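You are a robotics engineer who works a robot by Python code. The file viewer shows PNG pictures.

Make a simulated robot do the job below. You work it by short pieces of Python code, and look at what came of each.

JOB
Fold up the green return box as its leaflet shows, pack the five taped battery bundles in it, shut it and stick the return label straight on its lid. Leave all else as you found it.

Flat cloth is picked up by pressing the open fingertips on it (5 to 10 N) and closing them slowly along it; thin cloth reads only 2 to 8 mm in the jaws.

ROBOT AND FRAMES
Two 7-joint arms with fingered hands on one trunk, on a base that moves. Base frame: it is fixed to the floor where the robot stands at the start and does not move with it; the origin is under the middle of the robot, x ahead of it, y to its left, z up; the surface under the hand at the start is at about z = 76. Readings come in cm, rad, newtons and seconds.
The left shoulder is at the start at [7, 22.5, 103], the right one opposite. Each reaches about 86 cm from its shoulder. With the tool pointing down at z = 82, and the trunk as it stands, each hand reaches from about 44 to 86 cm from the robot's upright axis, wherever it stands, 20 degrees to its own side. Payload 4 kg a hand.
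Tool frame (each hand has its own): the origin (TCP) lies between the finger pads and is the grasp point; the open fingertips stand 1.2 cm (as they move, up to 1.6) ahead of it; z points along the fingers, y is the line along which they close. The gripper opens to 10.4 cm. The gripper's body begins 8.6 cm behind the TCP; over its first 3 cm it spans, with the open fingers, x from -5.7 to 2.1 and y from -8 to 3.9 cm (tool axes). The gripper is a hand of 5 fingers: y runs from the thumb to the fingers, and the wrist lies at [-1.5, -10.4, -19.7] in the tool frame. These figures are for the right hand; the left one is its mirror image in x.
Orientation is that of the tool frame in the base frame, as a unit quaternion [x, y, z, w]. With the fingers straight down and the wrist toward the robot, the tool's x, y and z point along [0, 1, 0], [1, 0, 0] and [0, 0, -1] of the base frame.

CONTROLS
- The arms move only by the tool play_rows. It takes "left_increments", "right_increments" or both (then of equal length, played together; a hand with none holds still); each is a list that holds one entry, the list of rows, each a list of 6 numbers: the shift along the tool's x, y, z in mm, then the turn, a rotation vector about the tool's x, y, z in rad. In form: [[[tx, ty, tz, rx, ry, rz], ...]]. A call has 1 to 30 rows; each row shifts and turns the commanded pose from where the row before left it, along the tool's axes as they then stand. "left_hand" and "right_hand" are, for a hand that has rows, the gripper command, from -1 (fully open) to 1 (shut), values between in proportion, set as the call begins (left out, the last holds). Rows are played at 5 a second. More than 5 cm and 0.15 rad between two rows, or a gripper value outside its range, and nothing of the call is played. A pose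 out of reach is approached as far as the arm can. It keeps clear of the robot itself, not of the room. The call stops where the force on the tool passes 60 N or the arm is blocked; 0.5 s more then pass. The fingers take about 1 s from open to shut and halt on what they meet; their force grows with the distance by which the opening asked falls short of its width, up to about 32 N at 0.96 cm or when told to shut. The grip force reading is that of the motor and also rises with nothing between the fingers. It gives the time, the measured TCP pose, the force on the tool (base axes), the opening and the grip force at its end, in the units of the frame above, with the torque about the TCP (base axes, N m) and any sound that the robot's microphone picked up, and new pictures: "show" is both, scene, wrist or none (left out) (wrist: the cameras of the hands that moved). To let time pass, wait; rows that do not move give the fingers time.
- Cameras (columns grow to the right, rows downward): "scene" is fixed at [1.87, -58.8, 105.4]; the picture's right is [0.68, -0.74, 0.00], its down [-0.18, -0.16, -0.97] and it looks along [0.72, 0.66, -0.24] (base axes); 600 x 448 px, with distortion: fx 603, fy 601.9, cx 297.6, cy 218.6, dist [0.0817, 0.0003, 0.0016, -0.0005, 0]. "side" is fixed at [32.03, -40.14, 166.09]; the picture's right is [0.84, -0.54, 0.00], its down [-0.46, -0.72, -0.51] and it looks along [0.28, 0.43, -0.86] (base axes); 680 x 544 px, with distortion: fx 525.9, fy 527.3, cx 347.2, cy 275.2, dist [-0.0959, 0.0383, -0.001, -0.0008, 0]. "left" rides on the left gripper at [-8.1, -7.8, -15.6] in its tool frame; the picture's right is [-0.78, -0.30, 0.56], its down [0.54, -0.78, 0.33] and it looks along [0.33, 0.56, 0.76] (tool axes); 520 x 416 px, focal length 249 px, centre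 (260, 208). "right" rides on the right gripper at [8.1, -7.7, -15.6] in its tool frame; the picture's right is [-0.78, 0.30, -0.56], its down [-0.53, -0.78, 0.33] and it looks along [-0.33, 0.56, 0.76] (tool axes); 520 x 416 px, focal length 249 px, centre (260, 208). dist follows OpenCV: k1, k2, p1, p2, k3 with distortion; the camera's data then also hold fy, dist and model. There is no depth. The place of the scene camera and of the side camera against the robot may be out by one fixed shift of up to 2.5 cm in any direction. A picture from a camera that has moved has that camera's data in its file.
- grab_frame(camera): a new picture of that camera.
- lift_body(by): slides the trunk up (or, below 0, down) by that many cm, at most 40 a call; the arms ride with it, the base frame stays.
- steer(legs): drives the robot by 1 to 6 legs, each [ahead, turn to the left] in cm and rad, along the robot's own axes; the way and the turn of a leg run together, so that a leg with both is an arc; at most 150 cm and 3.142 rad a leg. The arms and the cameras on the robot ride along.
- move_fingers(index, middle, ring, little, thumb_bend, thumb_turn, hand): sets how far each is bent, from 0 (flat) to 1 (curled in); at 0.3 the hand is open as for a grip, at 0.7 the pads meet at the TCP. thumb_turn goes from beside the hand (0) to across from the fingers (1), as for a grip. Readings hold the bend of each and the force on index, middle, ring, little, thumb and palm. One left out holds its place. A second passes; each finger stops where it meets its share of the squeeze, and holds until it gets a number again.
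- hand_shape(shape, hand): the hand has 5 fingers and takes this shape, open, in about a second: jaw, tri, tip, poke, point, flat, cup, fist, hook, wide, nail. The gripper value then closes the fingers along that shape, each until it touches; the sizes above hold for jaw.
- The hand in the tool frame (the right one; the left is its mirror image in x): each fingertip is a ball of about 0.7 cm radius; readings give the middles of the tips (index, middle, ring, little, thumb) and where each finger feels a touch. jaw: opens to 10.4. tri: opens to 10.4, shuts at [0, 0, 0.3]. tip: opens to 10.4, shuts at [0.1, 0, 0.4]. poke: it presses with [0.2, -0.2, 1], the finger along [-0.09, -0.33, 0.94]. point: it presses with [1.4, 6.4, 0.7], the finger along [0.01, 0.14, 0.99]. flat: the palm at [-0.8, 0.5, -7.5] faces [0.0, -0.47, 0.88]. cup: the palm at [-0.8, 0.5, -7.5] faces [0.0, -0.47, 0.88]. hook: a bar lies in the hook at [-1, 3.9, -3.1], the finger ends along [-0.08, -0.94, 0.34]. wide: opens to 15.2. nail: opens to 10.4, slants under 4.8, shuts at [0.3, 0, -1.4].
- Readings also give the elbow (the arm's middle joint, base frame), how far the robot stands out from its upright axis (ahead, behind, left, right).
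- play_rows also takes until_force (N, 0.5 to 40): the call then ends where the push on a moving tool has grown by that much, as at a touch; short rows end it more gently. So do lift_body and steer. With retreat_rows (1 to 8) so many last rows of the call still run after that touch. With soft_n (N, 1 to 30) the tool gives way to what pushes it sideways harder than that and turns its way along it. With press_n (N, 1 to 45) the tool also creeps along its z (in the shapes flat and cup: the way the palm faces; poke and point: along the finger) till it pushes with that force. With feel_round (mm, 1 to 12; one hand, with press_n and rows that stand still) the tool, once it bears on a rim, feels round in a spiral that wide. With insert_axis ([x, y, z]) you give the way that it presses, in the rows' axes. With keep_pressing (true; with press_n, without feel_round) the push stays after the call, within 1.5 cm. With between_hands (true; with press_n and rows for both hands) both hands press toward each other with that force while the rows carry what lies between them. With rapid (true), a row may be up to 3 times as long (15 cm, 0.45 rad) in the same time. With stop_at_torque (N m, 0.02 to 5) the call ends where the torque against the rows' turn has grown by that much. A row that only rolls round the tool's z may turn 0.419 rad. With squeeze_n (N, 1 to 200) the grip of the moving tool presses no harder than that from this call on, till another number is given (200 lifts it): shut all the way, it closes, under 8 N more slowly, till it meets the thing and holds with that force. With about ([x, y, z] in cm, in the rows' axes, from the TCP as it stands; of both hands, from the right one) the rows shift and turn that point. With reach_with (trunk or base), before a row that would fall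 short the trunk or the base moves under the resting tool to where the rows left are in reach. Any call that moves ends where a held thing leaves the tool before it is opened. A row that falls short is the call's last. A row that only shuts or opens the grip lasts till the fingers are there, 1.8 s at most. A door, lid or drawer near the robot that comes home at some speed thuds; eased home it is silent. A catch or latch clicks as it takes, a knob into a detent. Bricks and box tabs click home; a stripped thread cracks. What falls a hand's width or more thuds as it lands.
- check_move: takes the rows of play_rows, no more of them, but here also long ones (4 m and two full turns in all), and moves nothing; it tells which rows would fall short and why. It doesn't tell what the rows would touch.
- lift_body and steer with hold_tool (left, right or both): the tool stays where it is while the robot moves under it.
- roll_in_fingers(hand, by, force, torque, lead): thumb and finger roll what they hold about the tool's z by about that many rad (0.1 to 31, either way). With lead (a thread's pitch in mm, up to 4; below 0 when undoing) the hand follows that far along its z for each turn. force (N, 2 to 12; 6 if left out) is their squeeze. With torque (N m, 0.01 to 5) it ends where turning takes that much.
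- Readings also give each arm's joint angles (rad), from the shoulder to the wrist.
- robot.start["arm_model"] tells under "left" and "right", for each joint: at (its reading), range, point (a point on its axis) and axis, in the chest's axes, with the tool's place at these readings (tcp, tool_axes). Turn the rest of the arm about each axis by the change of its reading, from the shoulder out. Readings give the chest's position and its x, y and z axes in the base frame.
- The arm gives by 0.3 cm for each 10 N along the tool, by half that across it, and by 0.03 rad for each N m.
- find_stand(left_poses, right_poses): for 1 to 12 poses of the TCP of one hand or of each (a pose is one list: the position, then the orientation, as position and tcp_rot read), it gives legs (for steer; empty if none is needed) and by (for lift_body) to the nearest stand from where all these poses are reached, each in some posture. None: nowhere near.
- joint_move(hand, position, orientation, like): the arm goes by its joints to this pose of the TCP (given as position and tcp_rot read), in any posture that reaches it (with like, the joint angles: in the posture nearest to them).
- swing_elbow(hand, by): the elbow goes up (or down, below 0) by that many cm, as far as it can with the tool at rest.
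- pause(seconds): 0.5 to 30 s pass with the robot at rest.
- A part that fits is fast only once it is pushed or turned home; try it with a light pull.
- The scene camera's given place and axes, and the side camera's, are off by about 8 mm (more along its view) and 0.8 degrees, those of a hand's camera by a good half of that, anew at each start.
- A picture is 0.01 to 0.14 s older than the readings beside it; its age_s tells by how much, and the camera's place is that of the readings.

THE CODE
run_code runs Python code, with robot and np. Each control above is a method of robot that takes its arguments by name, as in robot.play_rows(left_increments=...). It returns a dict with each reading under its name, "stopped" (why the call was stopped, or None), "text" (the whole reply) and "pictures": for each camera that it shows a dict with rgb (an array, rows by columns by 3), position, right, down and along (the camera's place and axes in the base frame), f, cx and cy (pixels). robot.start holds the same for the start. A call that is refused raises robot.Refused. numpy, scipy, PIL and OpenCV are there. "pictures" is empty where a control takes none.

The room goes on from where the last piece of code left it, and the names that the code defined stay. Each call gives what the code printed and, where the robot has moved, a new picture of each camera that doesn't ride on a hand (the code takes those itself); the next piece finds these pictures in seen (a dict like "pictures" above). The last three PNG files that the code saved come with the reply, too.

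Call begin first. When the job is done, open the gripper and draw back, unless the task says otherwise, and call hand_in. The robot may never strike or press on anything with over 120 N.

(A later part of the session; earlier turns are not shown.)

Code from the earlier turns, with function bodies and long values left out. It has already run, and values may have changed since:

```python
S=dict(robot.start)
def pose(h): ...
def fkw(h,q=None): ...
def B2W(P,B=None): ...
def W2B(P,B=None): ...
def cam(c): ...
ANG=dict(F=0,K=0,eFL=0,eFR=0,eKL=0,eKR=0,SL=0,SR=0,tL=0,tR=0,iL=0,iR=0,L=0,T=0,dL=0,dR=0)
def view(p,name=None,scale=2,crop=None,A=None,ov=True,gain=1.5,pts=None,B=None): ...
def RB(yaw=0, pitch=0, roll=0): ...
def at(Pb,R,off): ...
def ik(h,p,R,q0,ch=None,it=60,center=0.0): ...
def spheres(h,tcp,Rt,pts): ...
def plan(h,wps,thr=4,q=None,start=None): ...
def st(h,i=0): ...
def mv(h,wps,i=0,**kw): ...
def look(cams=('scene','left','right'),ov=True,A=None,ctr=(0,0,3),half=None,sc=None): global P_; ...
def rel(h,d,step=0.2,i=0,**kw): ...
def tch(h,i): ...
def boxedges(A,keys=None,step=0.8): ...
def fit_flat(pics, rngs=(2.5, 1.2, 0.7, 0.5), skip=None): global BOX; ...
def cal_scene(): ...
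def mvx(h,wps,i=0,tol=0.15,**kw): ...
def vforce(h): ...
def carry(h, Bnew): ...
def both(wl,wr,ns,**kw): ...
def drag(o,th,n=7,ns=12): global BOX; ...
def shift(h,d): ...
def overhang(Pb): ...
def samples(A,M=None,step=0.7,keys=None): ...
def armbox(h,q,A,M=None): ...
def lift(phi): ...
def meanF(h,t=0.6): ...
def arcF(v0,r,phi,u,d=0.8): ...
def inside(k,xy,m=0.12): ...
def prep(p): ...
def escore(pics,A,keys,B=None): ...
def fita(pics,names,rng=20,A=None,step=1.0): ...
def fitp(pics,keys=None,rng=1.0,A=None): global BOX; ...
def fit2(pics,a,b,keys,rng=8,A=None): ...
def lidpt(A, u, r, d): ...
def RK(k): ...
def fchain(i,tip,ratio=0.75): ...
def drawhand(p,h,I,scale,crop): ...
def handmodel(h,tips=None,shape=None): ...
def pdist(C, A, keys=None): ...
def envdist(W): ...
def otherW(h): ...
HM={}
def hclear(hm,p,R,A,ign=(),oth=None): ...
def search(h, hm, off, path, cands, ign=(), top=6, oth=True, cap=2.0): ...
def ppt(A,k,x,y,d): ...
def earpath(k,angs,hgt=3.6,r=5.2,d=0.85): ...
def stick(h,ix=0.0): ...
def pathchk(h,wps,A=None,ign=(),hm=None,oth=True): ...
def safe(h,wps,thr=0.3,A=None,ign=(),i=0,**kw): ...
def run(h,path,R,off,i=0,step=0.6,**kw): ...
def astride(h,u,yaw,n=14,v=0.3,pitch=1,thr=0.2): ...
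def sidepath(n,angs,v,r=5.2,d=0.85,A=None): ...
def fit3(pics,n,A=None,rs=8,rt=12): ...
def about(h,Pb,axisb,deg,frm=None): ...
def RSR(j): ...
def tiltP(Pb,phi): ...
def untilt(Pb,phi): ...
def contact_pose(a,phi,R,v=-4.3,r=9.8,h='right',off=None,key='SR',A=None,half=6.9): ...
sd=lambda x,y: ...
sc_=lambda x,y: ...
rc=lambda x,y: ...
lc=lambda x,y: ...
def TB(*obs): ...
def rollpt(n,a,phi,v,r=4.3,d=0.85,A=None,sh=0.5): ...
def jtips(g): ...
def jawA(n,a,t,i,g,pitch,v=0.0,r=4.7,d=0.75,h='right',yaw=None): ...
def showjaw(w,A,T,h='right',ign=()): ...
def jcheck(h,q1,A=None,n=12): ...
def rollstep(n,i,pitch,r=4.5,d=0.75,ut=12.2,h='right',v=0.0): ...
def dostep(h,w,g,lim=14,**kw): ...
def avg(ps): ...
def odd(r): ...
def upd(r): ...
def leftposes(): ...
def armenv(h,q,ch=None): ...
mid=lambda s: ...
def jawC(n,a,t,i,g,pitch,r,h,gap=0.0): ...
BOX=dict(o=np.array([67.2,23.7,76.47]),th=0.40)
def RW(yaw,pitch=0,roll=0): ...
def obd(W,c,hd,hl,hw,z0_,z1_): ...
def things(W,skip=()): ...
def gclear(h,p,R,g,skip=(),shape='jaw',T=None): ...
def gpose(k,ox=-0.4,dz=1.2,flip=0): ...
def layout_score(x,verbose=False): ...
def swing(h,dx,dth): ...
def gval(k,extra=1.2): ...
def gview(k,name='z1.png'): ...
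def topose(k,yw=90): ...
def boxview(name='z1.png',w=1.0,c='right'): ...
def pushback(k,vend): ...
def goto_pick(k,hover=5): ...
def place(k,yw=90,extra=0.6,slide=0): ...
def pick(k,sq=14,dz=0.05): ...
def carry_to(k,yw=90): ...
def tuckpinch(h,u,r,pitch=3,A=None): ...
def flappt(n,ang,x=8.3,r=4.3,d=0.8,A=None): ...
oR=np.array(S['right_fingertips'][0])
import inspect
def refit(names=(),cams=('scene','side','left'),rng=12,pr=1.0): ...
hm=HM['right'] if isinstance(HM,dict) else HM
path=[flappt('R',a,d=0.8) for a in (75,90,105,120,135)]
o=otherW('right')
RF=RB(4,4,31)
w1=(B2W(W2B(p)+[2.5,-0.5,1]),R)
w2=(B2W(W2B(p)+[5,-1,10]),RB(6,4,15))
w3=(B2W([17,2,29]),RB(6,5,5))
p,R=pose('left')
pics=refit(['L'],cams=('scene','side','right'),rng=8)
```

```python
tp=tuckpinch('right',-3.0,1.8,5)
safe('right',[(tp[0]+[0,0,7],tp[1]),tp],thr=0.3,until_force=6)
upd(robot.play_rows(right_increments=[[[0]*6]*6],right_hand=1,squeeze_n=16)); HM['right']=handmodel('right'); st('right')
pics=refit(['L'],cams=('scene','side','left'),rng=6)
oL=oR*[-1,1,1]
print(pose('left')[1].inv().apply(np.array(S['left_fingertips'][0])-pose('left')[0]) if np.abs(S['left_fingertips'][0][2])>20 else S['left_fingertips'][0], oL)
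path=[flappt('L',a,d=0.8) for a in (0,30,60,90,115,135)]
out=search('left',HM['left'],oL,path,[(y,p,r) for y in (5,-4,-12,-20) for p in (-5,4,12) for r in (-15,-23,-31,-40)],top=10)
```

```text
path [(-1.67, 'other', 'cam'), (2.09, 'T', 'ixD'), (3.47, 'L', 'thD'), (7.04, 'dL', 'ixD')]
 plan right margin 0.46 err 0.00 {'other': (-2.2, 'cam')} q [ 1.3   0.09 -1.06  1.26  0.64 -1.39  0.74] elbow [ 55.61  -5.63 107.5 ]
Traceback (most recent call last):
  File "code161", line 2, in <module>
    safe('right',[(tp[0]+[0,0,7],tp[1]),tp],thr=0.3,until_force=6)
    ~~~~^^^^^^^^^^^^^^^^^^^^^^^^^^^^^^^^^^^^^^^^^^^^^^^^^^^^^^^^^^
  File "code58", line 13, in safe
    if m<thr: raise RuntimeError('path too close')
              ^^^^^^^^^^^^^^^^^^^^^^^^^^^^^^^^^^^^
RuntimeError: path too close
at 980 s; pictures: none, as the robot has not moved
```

```python
oL=oR*[-1,1,1]
path=[flappt('L',a,d=0.8) for a in (0,30,60,90,115,135)]
out=search('left',HM['left'],oL,path,[(y,p,r) for y in (5,-4,-12,-20) for p in (-5,4,12) for r in (-15,-23,-31,-40)],top=12,oth=False)
```

```text
   ((5, 4, -31), (0.02, 'dL', 'ixD'), 0.51, 0.0, 11.5)
   ((5, 4, -23), (0.02, 'dL', 'ixD'), 0.52, 0.0, 10.9)
   ((5, 4, -40), (0.01, 'dL', 'ixD'), 0.51, 0.0, 12.4)
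   ((-4, 12, -31), (0.01, 'dL', 'ixD'), 0.49, 0.0, 11.8)
   ((-4, 4, -31), (0.01, 'dL', 'ixD'), 0.56, 0.0, 11.0)
   ((5, -5, -40), (0.01, 'dL', 'ixD'), 0.6, 0.0, 11.5)
   ((-4, 4, -40), (-0.0, 'dL', 'ixD'), 0.58, 0.0, 11.8)
   ((-12, 12, -31), (-0.0, 'dL', 'ixD'), 0.55, 0.0, 11.2)
   ((-4, 12, -40), (0.0, 'dL', 'ixD'), 0.51, 0.0, 12.6)
   ((-12, 12, -40), (-0.01, 'dL', 'ixD'), 0.58, 0.0, 12.0)
   ((-4, 12, -23), (-0.01, 'dL', 'ixM'), 0.49, 0.0, 11.2)
   ((-12, 12, -23), (-0.02, 'dL', 'ixM'), 0.53, 0.0, 10.7)
at 980 s; pictures: none, as the robot has not moved
```

```python
RL=RB(-4,4,-31)
P0=flappt('L',0,d=2.0)[0]
safe('left',[at(P0+[-3,0.5,9],RL,oL),at(P0,RL,oL)],thr=0.5,until_force=6)
tp=tuckpinch('right',-3.0,1.8,5)
pathchk('right',[(tp[0]+[0,0,7],tp[1]),tp]); plan('right',[(tp[0]+[0,0,7],tp[1]),tp],thr=5)
```

```text
path [(1.24, 'dL', 'ixD'), (4.04, 'L', 'ixD'), (5.88, 'T', 'ixD'), (7.45, 'SL', 'thD')]
 plan left margin 0.46 err 0.00 {} q [ 0.68  0.62 -0.53  1.7   0.81 -1.11  0.82] elbow [23.06 51.66 95.06]
  left tipB [-14.64   9.71  14.41] F [0.2, -0.5, 0.6] ff [0.0, 0.0, 0.0, 0.0, 0.2, 0.0] elbow [23.06, 51.77, 94.54] {}
  refine
  left tipB [-14.52  10.25  14.44] F [-0.3, -0.3, 0.7] ff [0.1, 0.0, 0.0, 0.1, 0.1, 0.1] elbow [23.8, 51.49, 94.95] {}
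 path [(2.09, 'T', 'ixD'), (3.47, 'L', 'thD'), (3.88, 'other', 'cam'), (7.04, 'dL', 'ixD')]
 plan right margin 0.46 err 0.00 {'other': (3.2, 'cam')} q [ 1.3   0.09 -1.06  1.26  0.64 -1.39  0.74] elbow [ 55.63  -5.63 107.49]
at 988 s; pictures: scene, side
```

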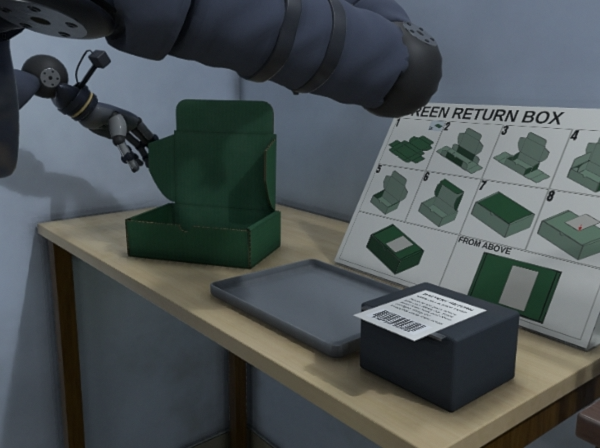

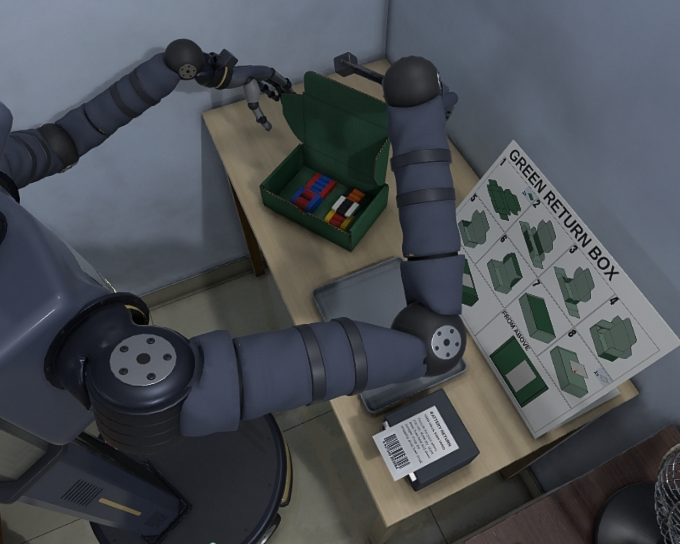

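```python
def armW(h,p,R):
    C,Rr,_=HM[h]; q,e,m,pts=ik(h,p,R,np.array(S[h+'_joint angles']),it=40); C2,R2,_=spheres(h,*fkw(h,q))
    return np.vstack([p+R.apply(C),C2]),np.r_[Rr,R2]
def gap(a,b): return round(float((np.linalg.norm(a[0][:,None]-b[0][None],axis=2)-a[1][:,None]-b[1][None]).min()),1)
for u in (-3,-1.5,0):
    a=armW('right',*tuckpinch('right',u,1.8,5))
    for c in [(-4,4,-31),(-4,4,-40)]:
        print(u,c,[gap(a,armW('left',*at(P,RB(*c),oL))) for P,_ in path])
```

```text
-3 (-4, 4, -31) [3.7, 4.2, 4.3, 4.0, 3.4, 2.9]
-3 (-4, 4, -40) [6.1, 6.5, 6.2, 5.4, 4.4, 3.5]
-1.5 (-4, 4, -31) [4.8, 5.3, 5.2, 4.6, 3.8, 3.0]
-1.5 (-4, 4, -40) [7.3, 7.7, 7.3, 6.3, 5.1, 4.1]
0 (-4, 4, -31) [6.0, 6.5, 6.2, 5.4, 4.4, 3.4]
0 (-4, 4, -40) [8.6, 8.9, 8.4, 7.3, 6.0, 4.9]
at 988 s; pictures: none, as the robot has not moved
```

```python
tp=tuckpinch('right',-3.0,1.8,5)
safe('right',[(tp[0]+[0,0,7],tp[1]),tp],thr=0.5,until_force=6)
upd(robot.play_rows(right_increments=[[[0]*6]*6],right_hand=1,squeeze_n=16)); HM['right']=handmodel('right'); st('right')
pics=refit(['L'],cams=('scene','side','right'),rng=6)
RL=RB(-4,4,-33)
r=mv('left',[at(flappt('L',a,d=0.7)[0],RL,oL) for a in (0,15,30,45,60)],step=0.5,until_force=8)
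ANG['dL']=45
pics=refit(['dL'],cams=('scene','side','right'),rng=15)
look(('scene','right'))
```

```text
path [(2.09, 'T', 'ixD'), (3.47, 'L', 'thD'), (3.88, 'other', 'cam'), (7.04, 'dL', 'ixD')]
 plan right margin 0.46 err 0.00 {} q [ 1.3   0.09 -1.06  1.26  0.64 -1.39  0.74] elbow [ 55.63  -5.63 107.49]
  right tipB [-4.09 12.64 22.36] F [-0.3, -0.4, -0.1] ff [0.0, 0.0, 0.1, 0.0, 0.1, 0.0] elbow [55.95, -5.66, 107.56] {'other': (3.4, 'cam')}
  right tipB [-4.02  8.77 22.04] F [0.8, -0.8, 0.6] ff [11.2, 3.8, 1.3, 0.1, 16.0, 0.1] elbow [55.95, -5.66, 107.56] {'other': (3.4, 'cam')}
  pose [67.53 23.91] 0.4445 moved [0.06 0.28 0.13] score 704
  L 0.0 score 89/76;
  left tipB [-12.86   4.73  14.92] F [1.7, 3.4, 0.5] ff [2.5, 0.0, 0.0, 0.0, 0.0, 0.1] elbow [19.82, 52.22, 93.6] {}
  pose [67.73 21.81] 0.6477 moved [ 0.2  -2.1   3.05] score 578
  dL 37.0 score 48/42;
at 1007 s; pictures: scene, side, v_scene.png, v_right.png
```

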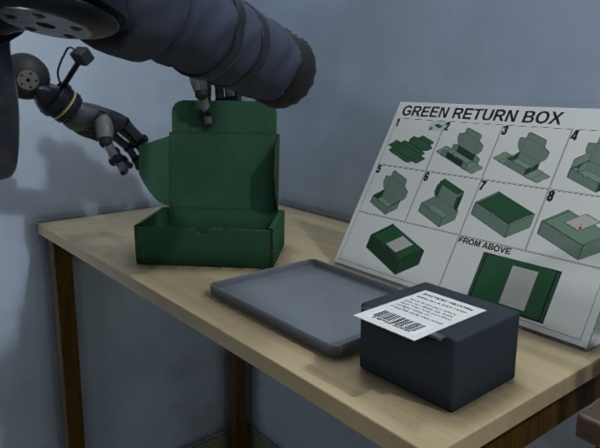

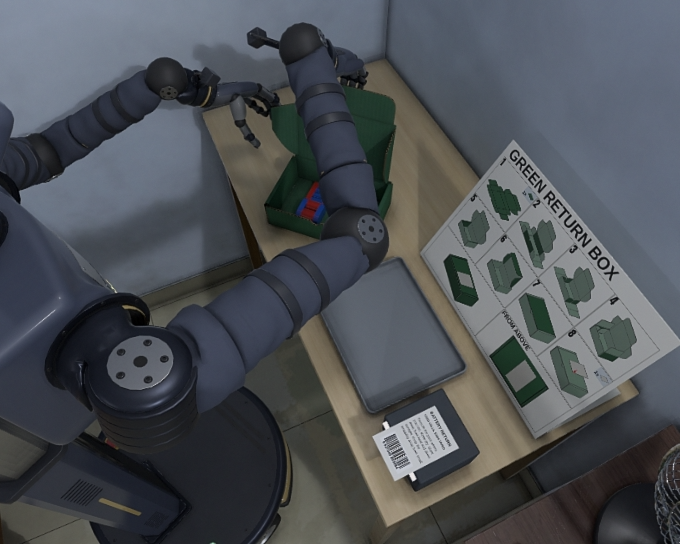

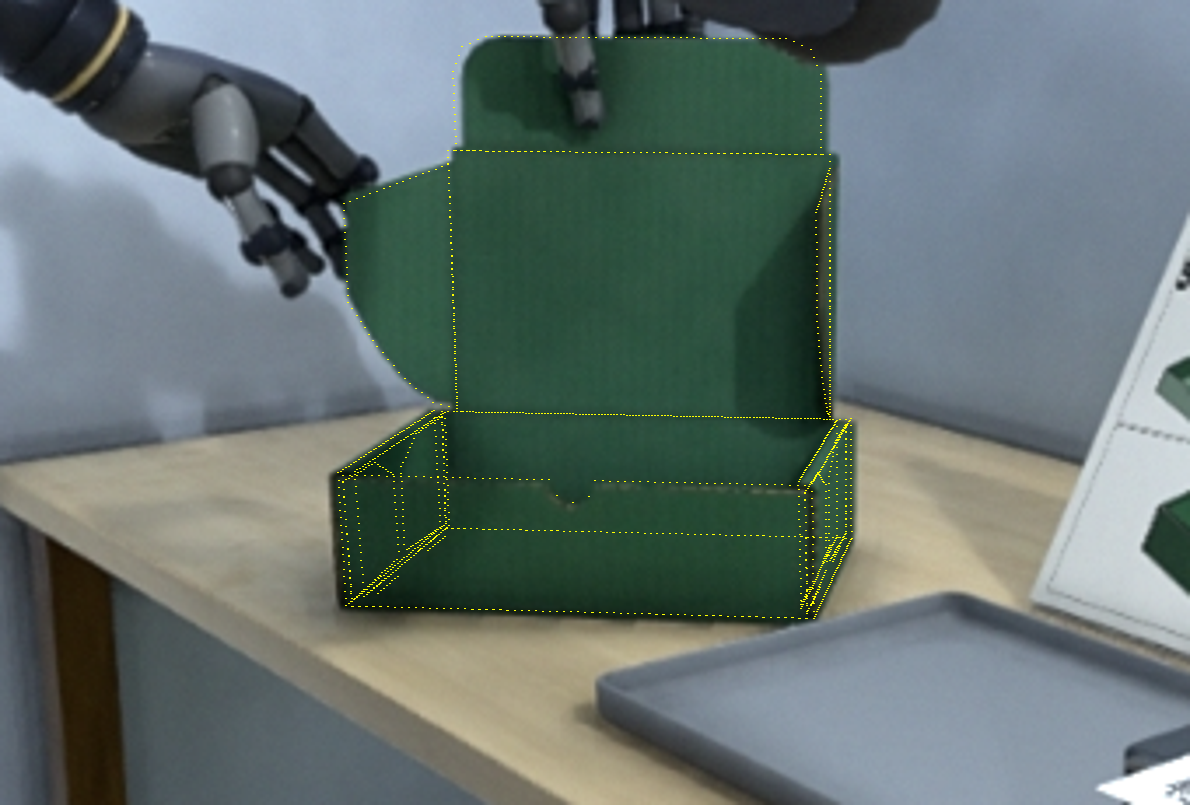

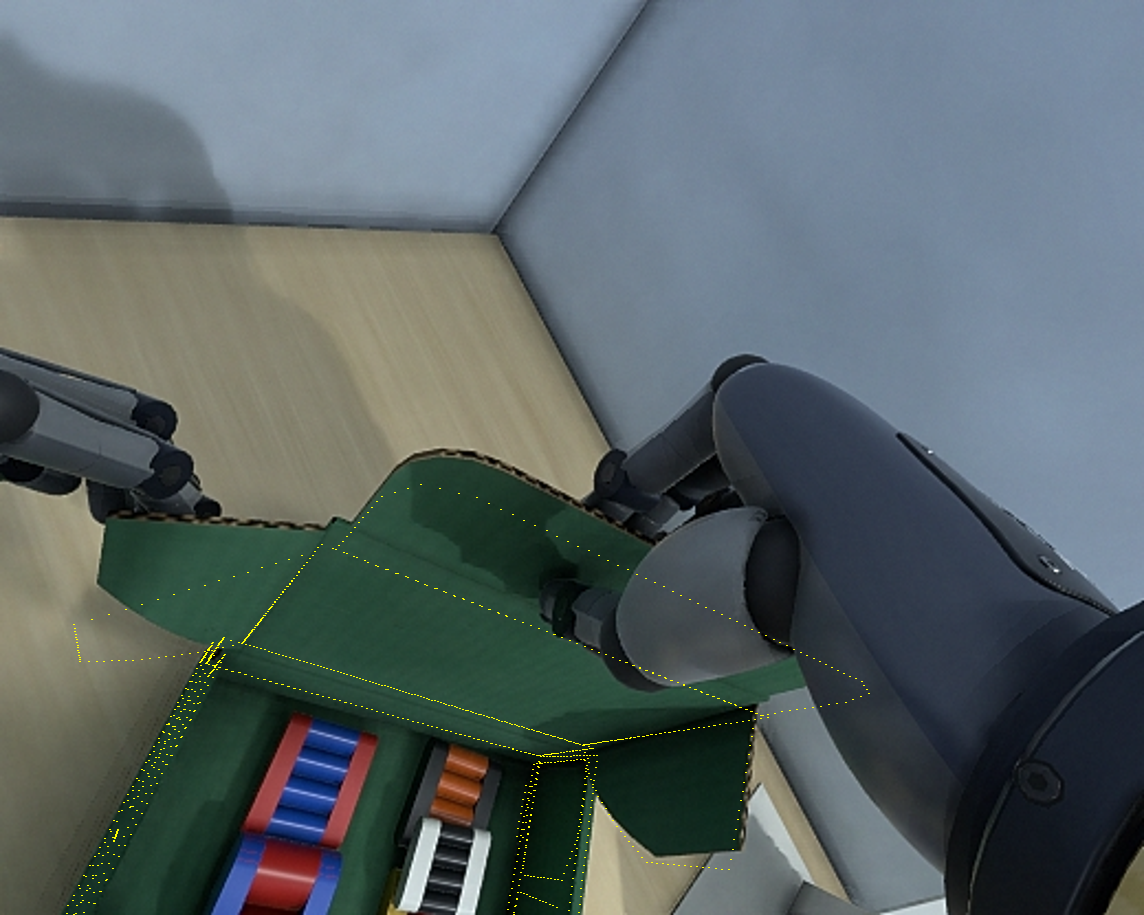

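```python
Bnow=dict(BOX); BOX=dict(o=np.array([67.53,23.91,76.47]),th=0.4445)
r=mv('left',[at(flappt('L',a,d=0.8)[0],RL,oL) for a in (40,20,0,-8)],step=0.5,until_force=8)
upd(robot.play_rows(right_increments=[[[0]*6]*6],right_hand=1,squeeze_n=30)); st('right')
BOX=dict(o=np.array([67.6,23.1,76.47]),th=0.52); ANG['dL']=3
pics=refit(['dL'],cams=('scene','side','right'),rng=10,pr=1.5)
look(('scene','right'))
```

```text
left tipB [-14.44   9.42  14.34] F [0.4, 0.2, -1.0] ff [0.0, 0.1, 0.0, 0.0, 0.1, 0.0] elbow [21.95, 52.06, 94.39] {}
  right tipB [-3.46  8.39 22.09] F [0.2, -1.2, 0.3] ff [13.0, 9.7, 5.5, 0.0, 28.2, 0.0] elbow [55.86, -5.59, 107.62] {}
  pose [67.54 23.11] 0.5176 moved [-0.06  0.01 -0.04] score 760
  dL 0.0 score 71/51;
at 1011 s; pictures: scene, side, v_scene.png, v_right.png
```

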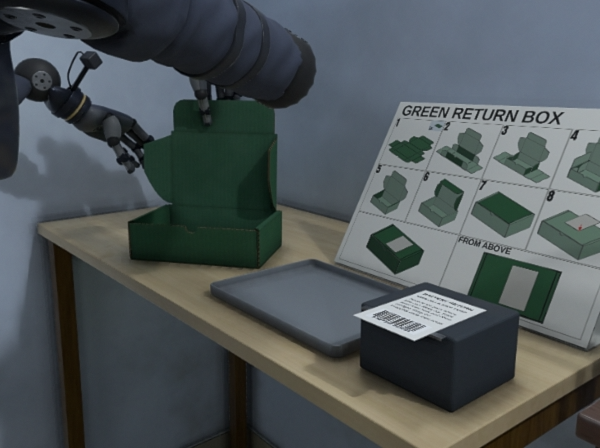

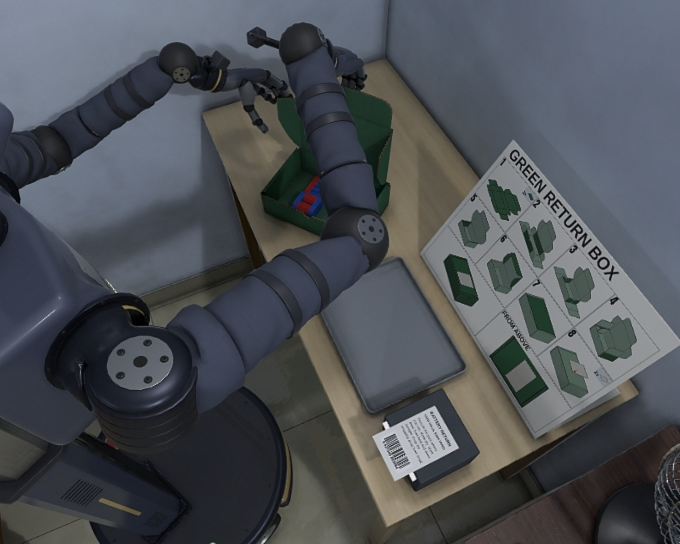

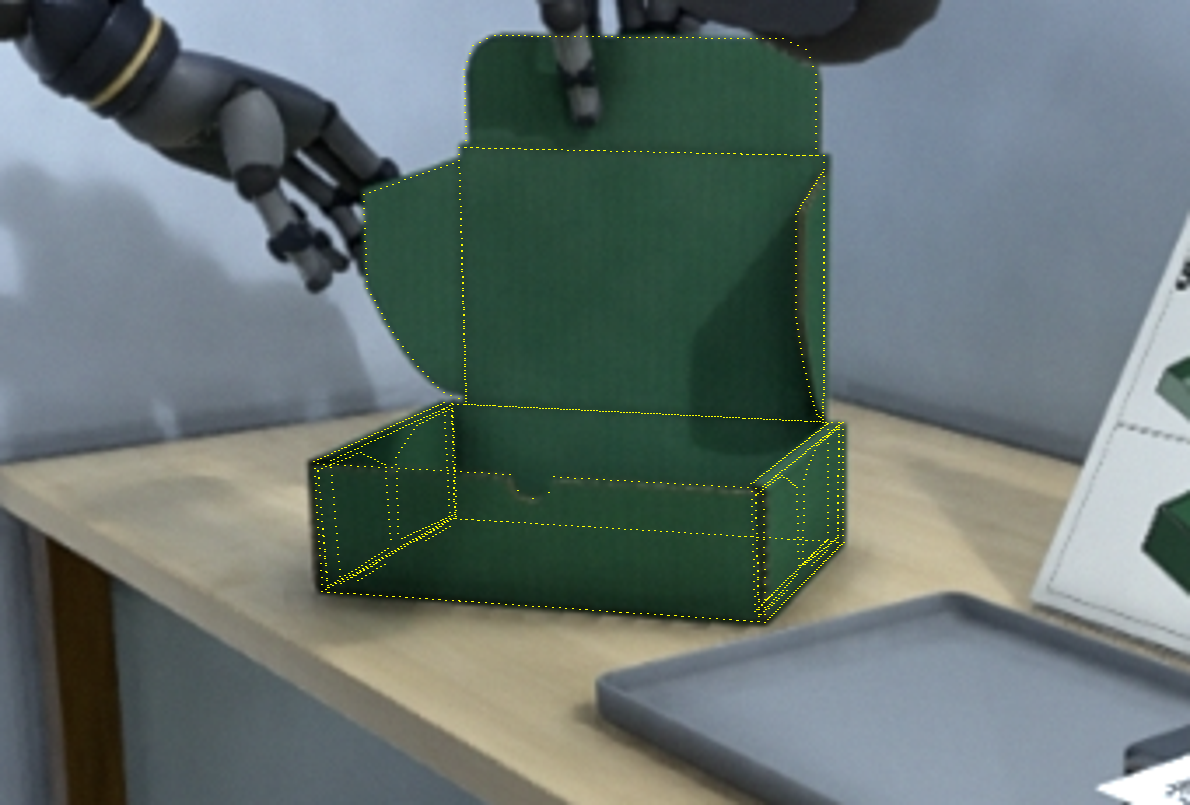

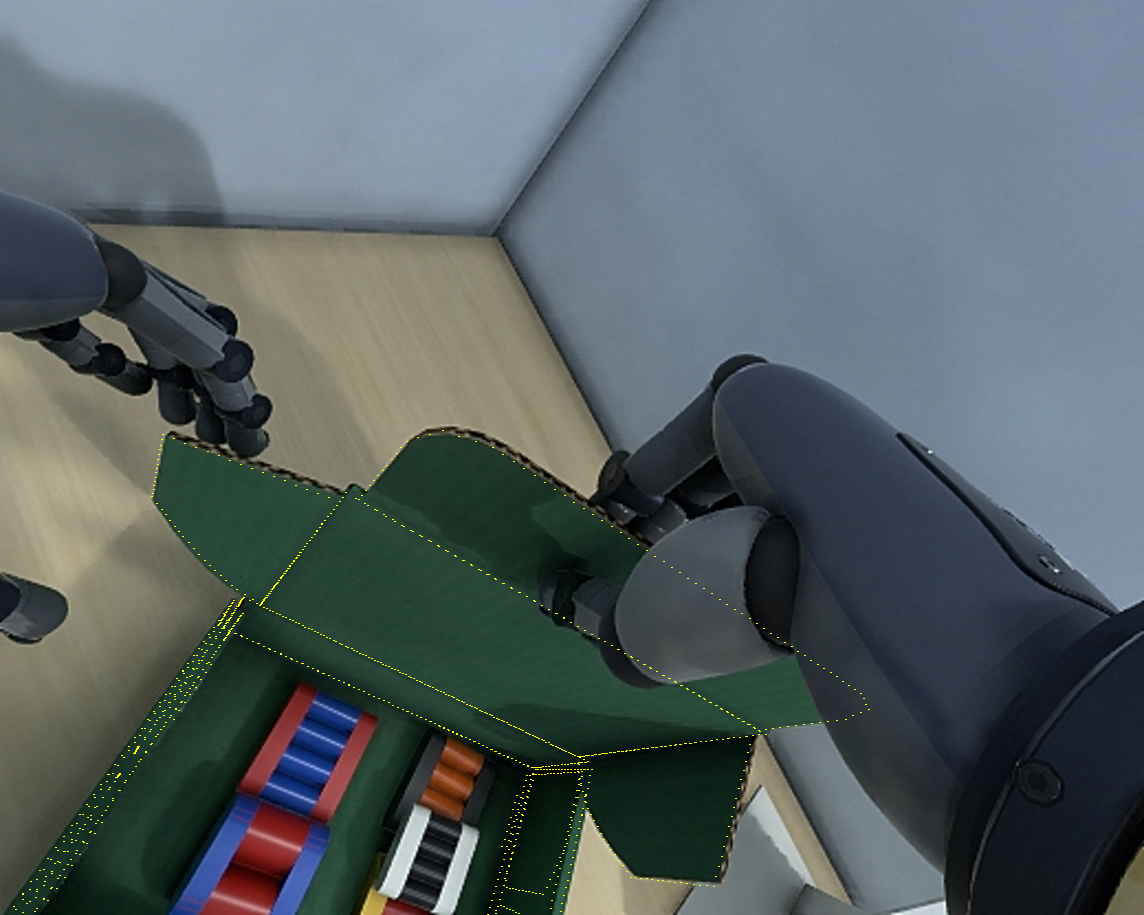

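```python
c=W2B(pose('right')[0])
# keep left finger clear while the box turns clockwise (left flap moves backward)
r=mv('left',[at(flappt('L',0,r=4.6,d=3.6)[0],RL,oL)],step=0.8)
r=mv('right',[about('right',c,[0,0,1],-9)],step=0.5,astep=0.03)
BOX=dict(o=np.array([67.45,24.2,76.47]),th=0.40)
pics=refit([],cams=('scene','side','right'),pr=1.5)
r=rel('right',[0,0,-1.0],step=0.1,until_force=4.5)
r=upd(robot.pause(seconds=0.6)); st('right')
pics=refit(['L'],cams=('scene','side','right'),rng=6)
look(('scene','right'))
```

```text
left tipB [-14.85  11.57  14.44] F [-0.3, -0.3, 0.4] ff [0.0, 0.0, 0.0, 0.0, 0.0, 0.0] elbow [22.53, 51.92, 94.7] {}
  right tipB [-3.35  9.24 22.12] F [-0.2, -1.6, -0.4] ff [13.5, 10.2, 4.1, 0.0, 27.8, 0.1] elbow [55.24, -4.44, 107.58] {'other': (3.7, 'cam')}
  pose [66.65 24.17] 0.3696 moved [-0.8  -0.03 -0.46] score 763
  ! stopped in row 5 (right hand): the force on the tool changed by as much as was asked; the commanded pose now lies on the row's line, as far along as the tool got ["stopped in row 5 (right hand): the force on the tool changed by as much as was asked; the commanded pose now lies on the row's line, as far along as the tool got"]
  right tipB [-3.35  9.09 22.12] F [0.9, -1.8, 1.1] ff [13.7, 10.1, 4.1, 0.0, 27.9, 0.1] elbow [55.41, -4.31, 107.53] {'other': (3.8, 'cam')}
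  right tipB [-3.33  9.09 22.12] F [-0.2, -0.5, 1.7] ff [13.6, 10.8, 3.7, 0.1, 28.0, 0.0] elbow [55.41, -4.31, 107.53] {'other': (3.8, 'cam')}
  pose [66.56 24.19] 0.3607 moved [-0.09  0.02 -0.13] score 762
  L -1.0 score 95/77;
at 1016 s; pictures: scene, side, v_scene.png, v_right.png
```

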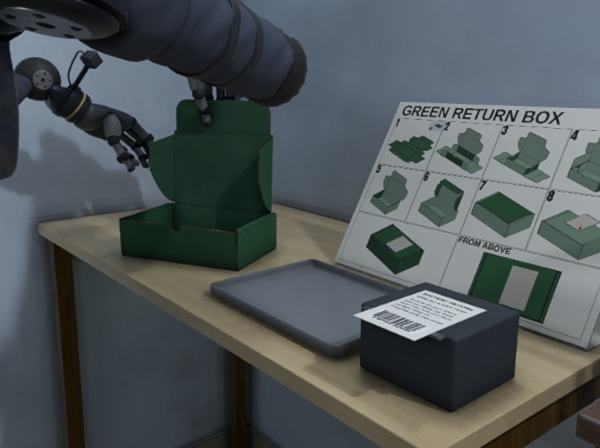

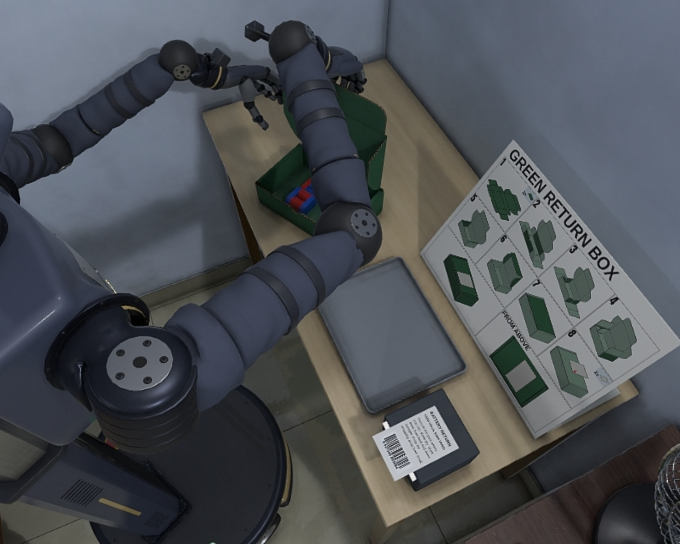

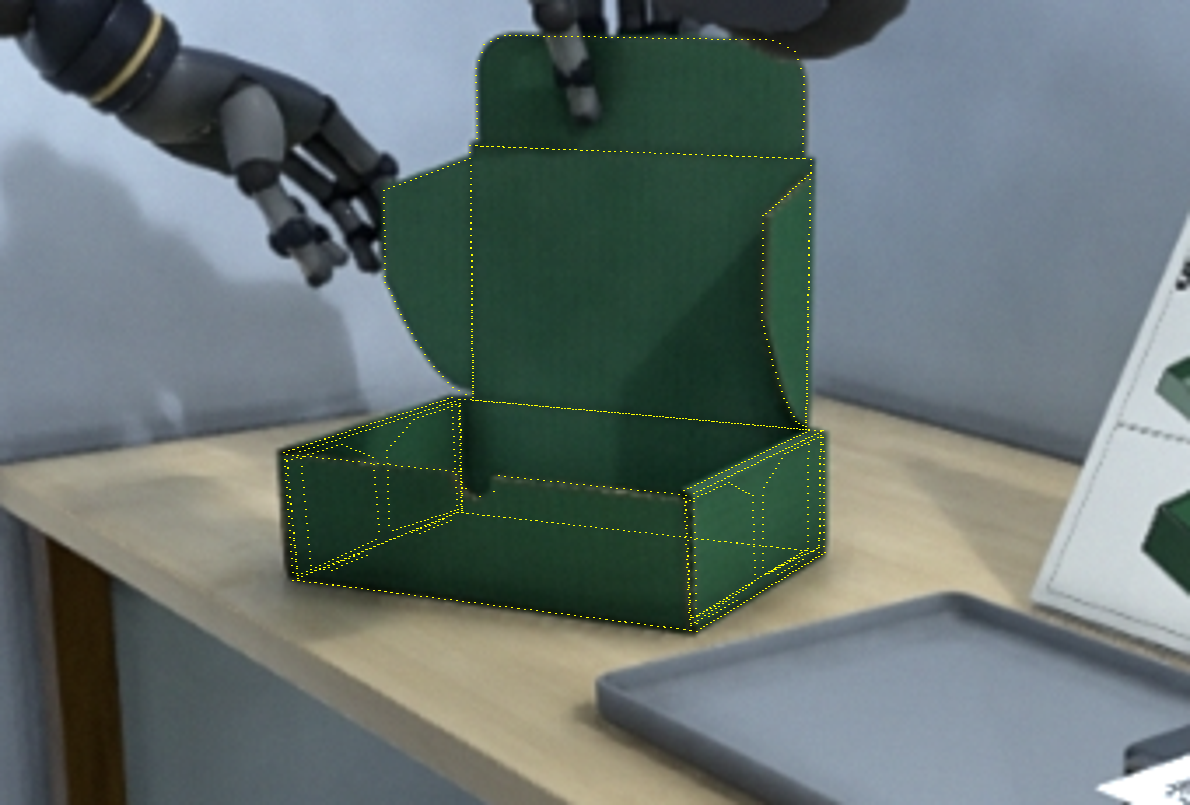

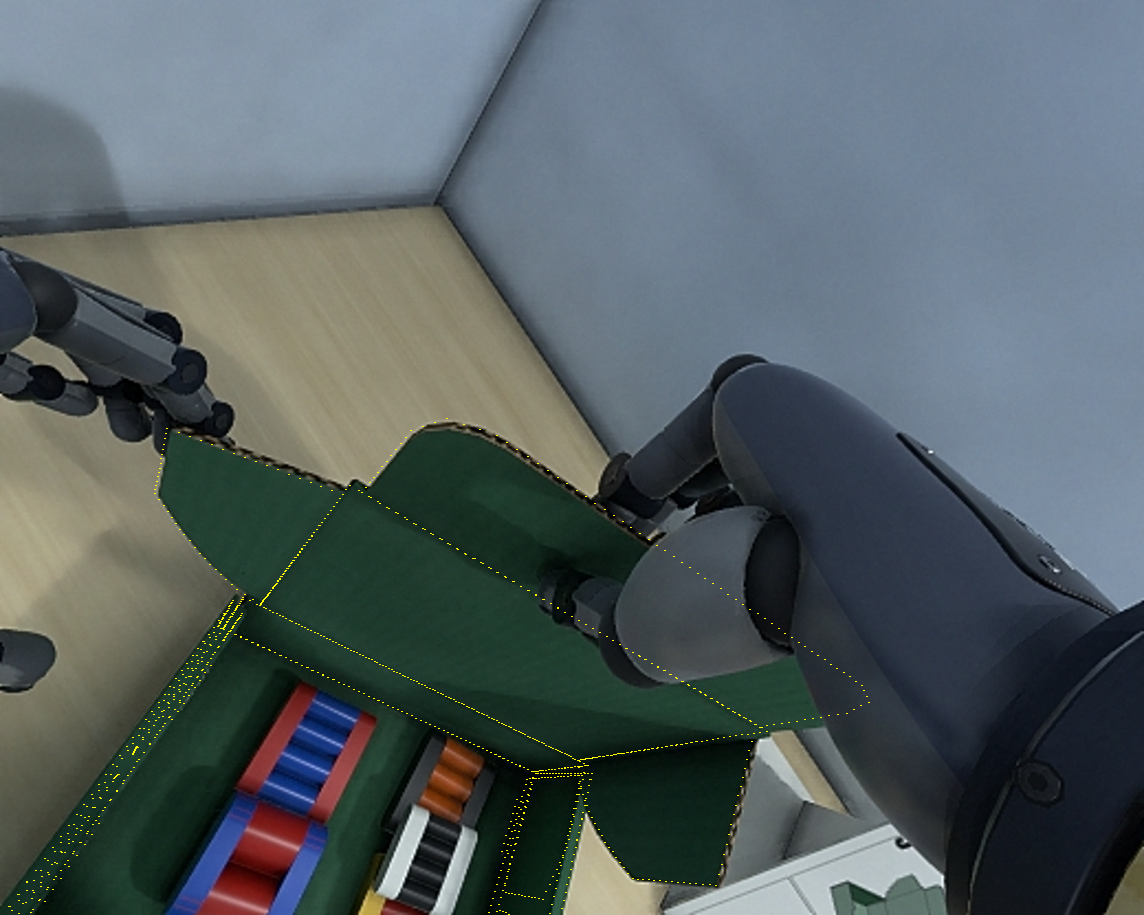

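```python
r=upd(robot.play_rows(right_increments=[[[0,0,1.0,0,0,0]]*2+[[0]*6]*3])); st('right')
RL=RB(0,4,-36)
a=armW('right',*pose('right'))
print([gap(a,armW('left',*at(flappt('L',x,r=4.6)[0],RL,oL))) for x in (0,30,60,90,115,135)])
r=mv('left',[at(flappt('L',a,r=4.6,d=0.7)[0],RL,oL) for a in (-3,15,30,45,60)],step=0.5,until_force=8)
st('right')
ANG['dL']=45; BOX=dict(o=BOX['o']+[0.2,-0.4,0],th=BOX['th']+0.05)
pics=refit(['dL'],cams=('scene','side','right'),rng=15,pr=1.5)
look(('scene','right'))
```

```text
right tipB [-3.44  9.3  22.17] F [0.7, -0.6, 5.5] ff [14.5, 10.1, 4.0, 0.0, 28.7, 0.1] elbow [55.41, -4.31, 107.53] {'other': (3.8, 'cam')}
[4.6, 5.3, 5.6, 5.3, 4.8, 4.2]
  left tipB [-13.08   4.31  14.87] F [1.9, 1.6, 0.0] ff [2.2, 0.1, 0.0, 0.0, 0.0, 0.0] elbow [19.37, 52.19, 93.08] {}
  right tipB [-3.45  9.28 22.17] F [0.0, -1.7, 5.2] ff [14.4, 9.9, 3.9, 0.0, 29.3, 0.0] elbow [55.41, -4.31, 107.53] {}
  pose [66.45 24.13] 0.3592 moved [-0.31  0.34 -0.77] score 774
  dL 60.0 score 81/64;
at 1020 s; pictures: scene, side, v_scene.png, v_right.png
```

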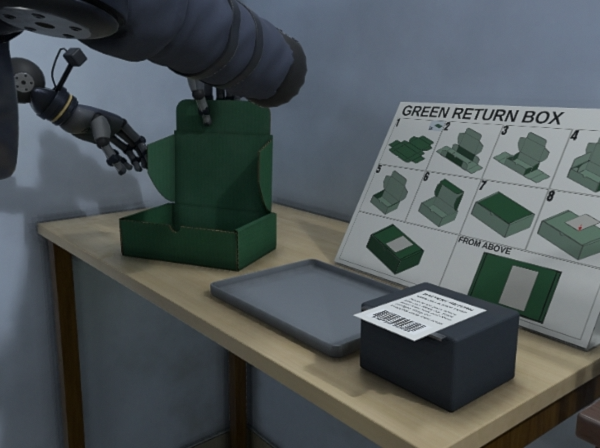

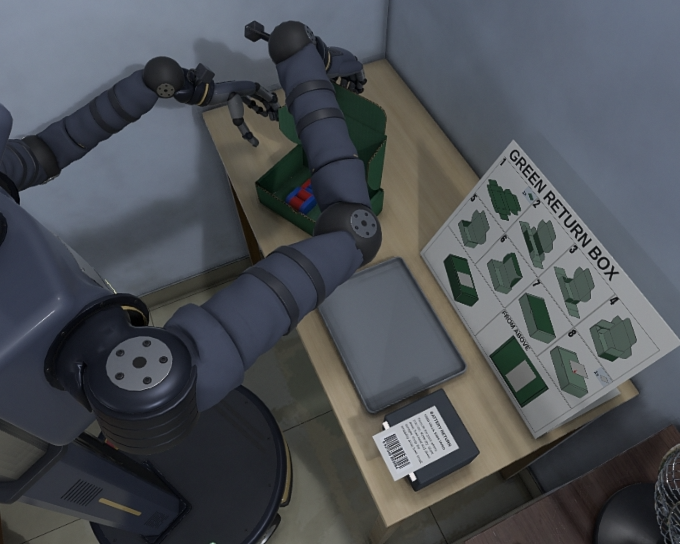

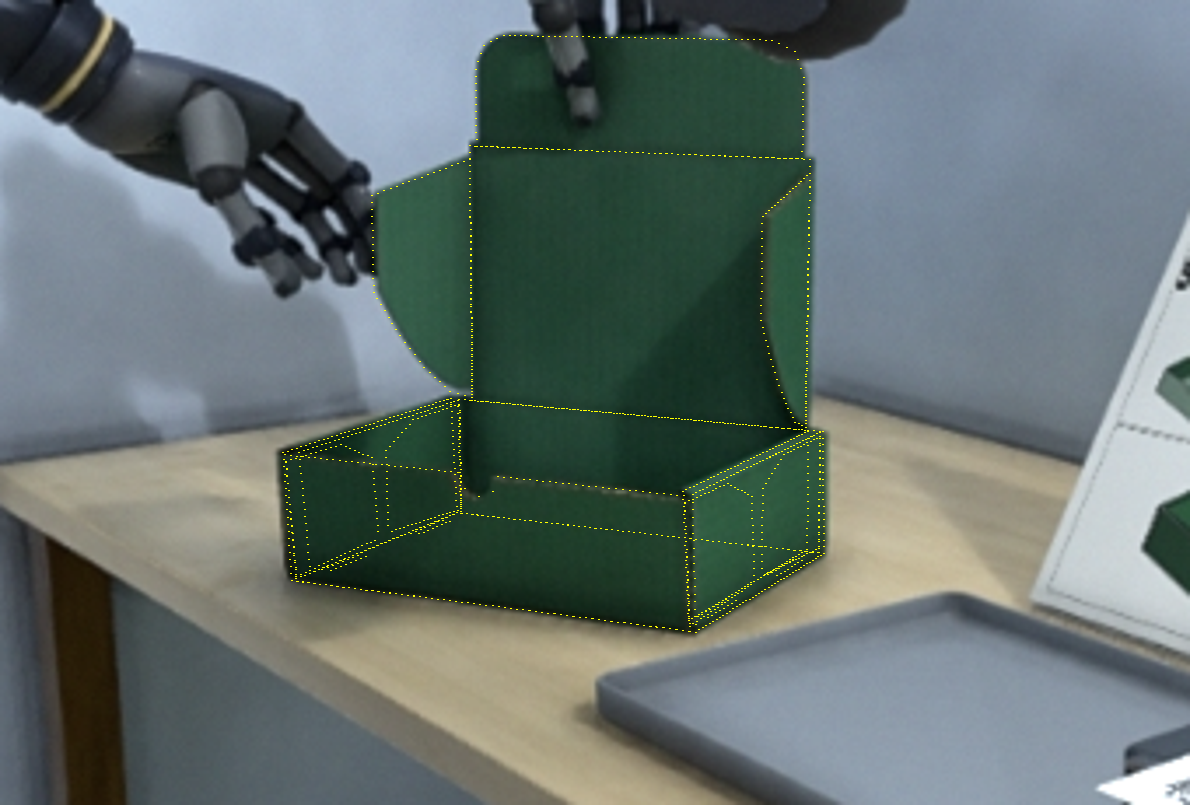

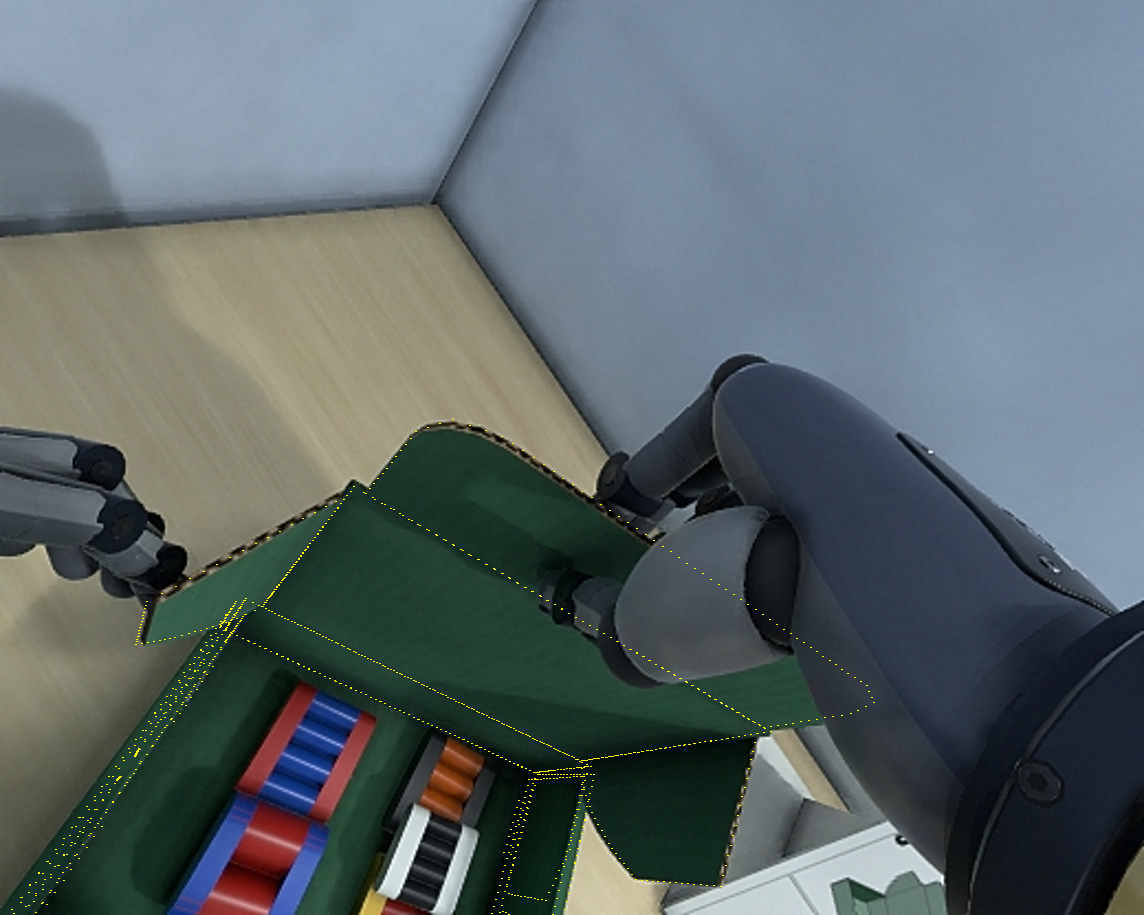

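```python
r=mv('left',[at(flappt('L',a,r=4.4,d=0.7)[0],RL,oL) for a in (75,90,105,118,128)],step=0.5,until_force=7)
ANG['dL']=128
pics=refit(['dL'],cams=('scene','side','right'),rng=10); view(pics[2],'a1.png',3,(0,170,240,380))
if ANG['dL']<131:
    r=mv('left',[at(flappt('L',128+min(8,133-ANG['dL']),r=4.4,d=0.7)[0],RL,oL)],step=0.3,until_force=7)
    fita([cam('right'),cam('scene')],['dL'],10)
r=mv('left',[at(flappt('L',a,r=4.4,d=0.7)[0],RL,oL) for a in (120,105,90,78,68)],step=0.7,until_force=6)
ANG['dL']=87
pics=refit(['dL','dR'],cams=('scene','side','right'),rng=10)
view(pics[2],'a2.png',2.2); view(pics[0],'a3.png',4,(100,90,330,290))
```

```text
left tipB [-8.22  4.15 14.93] F [-1.5, 1.2, -0.9] ff [2.0, 0.0, 0.1, 0.1, 0.1, 0.0] elbow [22.02, 49.72, 91.94] {}
  pose [66.47 24.24] 0.3558 moved [ 0.02  0.11 -0.05] score 724
  dL 131.0 score 57/45;
  left tipB [-12.54   4.15  14.8 ] F [1.1, -0.6, 0.4] ff [0.0, 0.0, 0.0, 0.0, 0.0, 0.0] elbow [19.51, 51.89, 93.11] {}
  pose [66.46 24.17] 0.3572 moved [-0.01 -0.07  0.02] score 805
  dL 86.0 score 96/72;  dR 90.0 score 120/107;
at 1026 s; pictures: scene, side, a1.png, a2.png, a3.png
```

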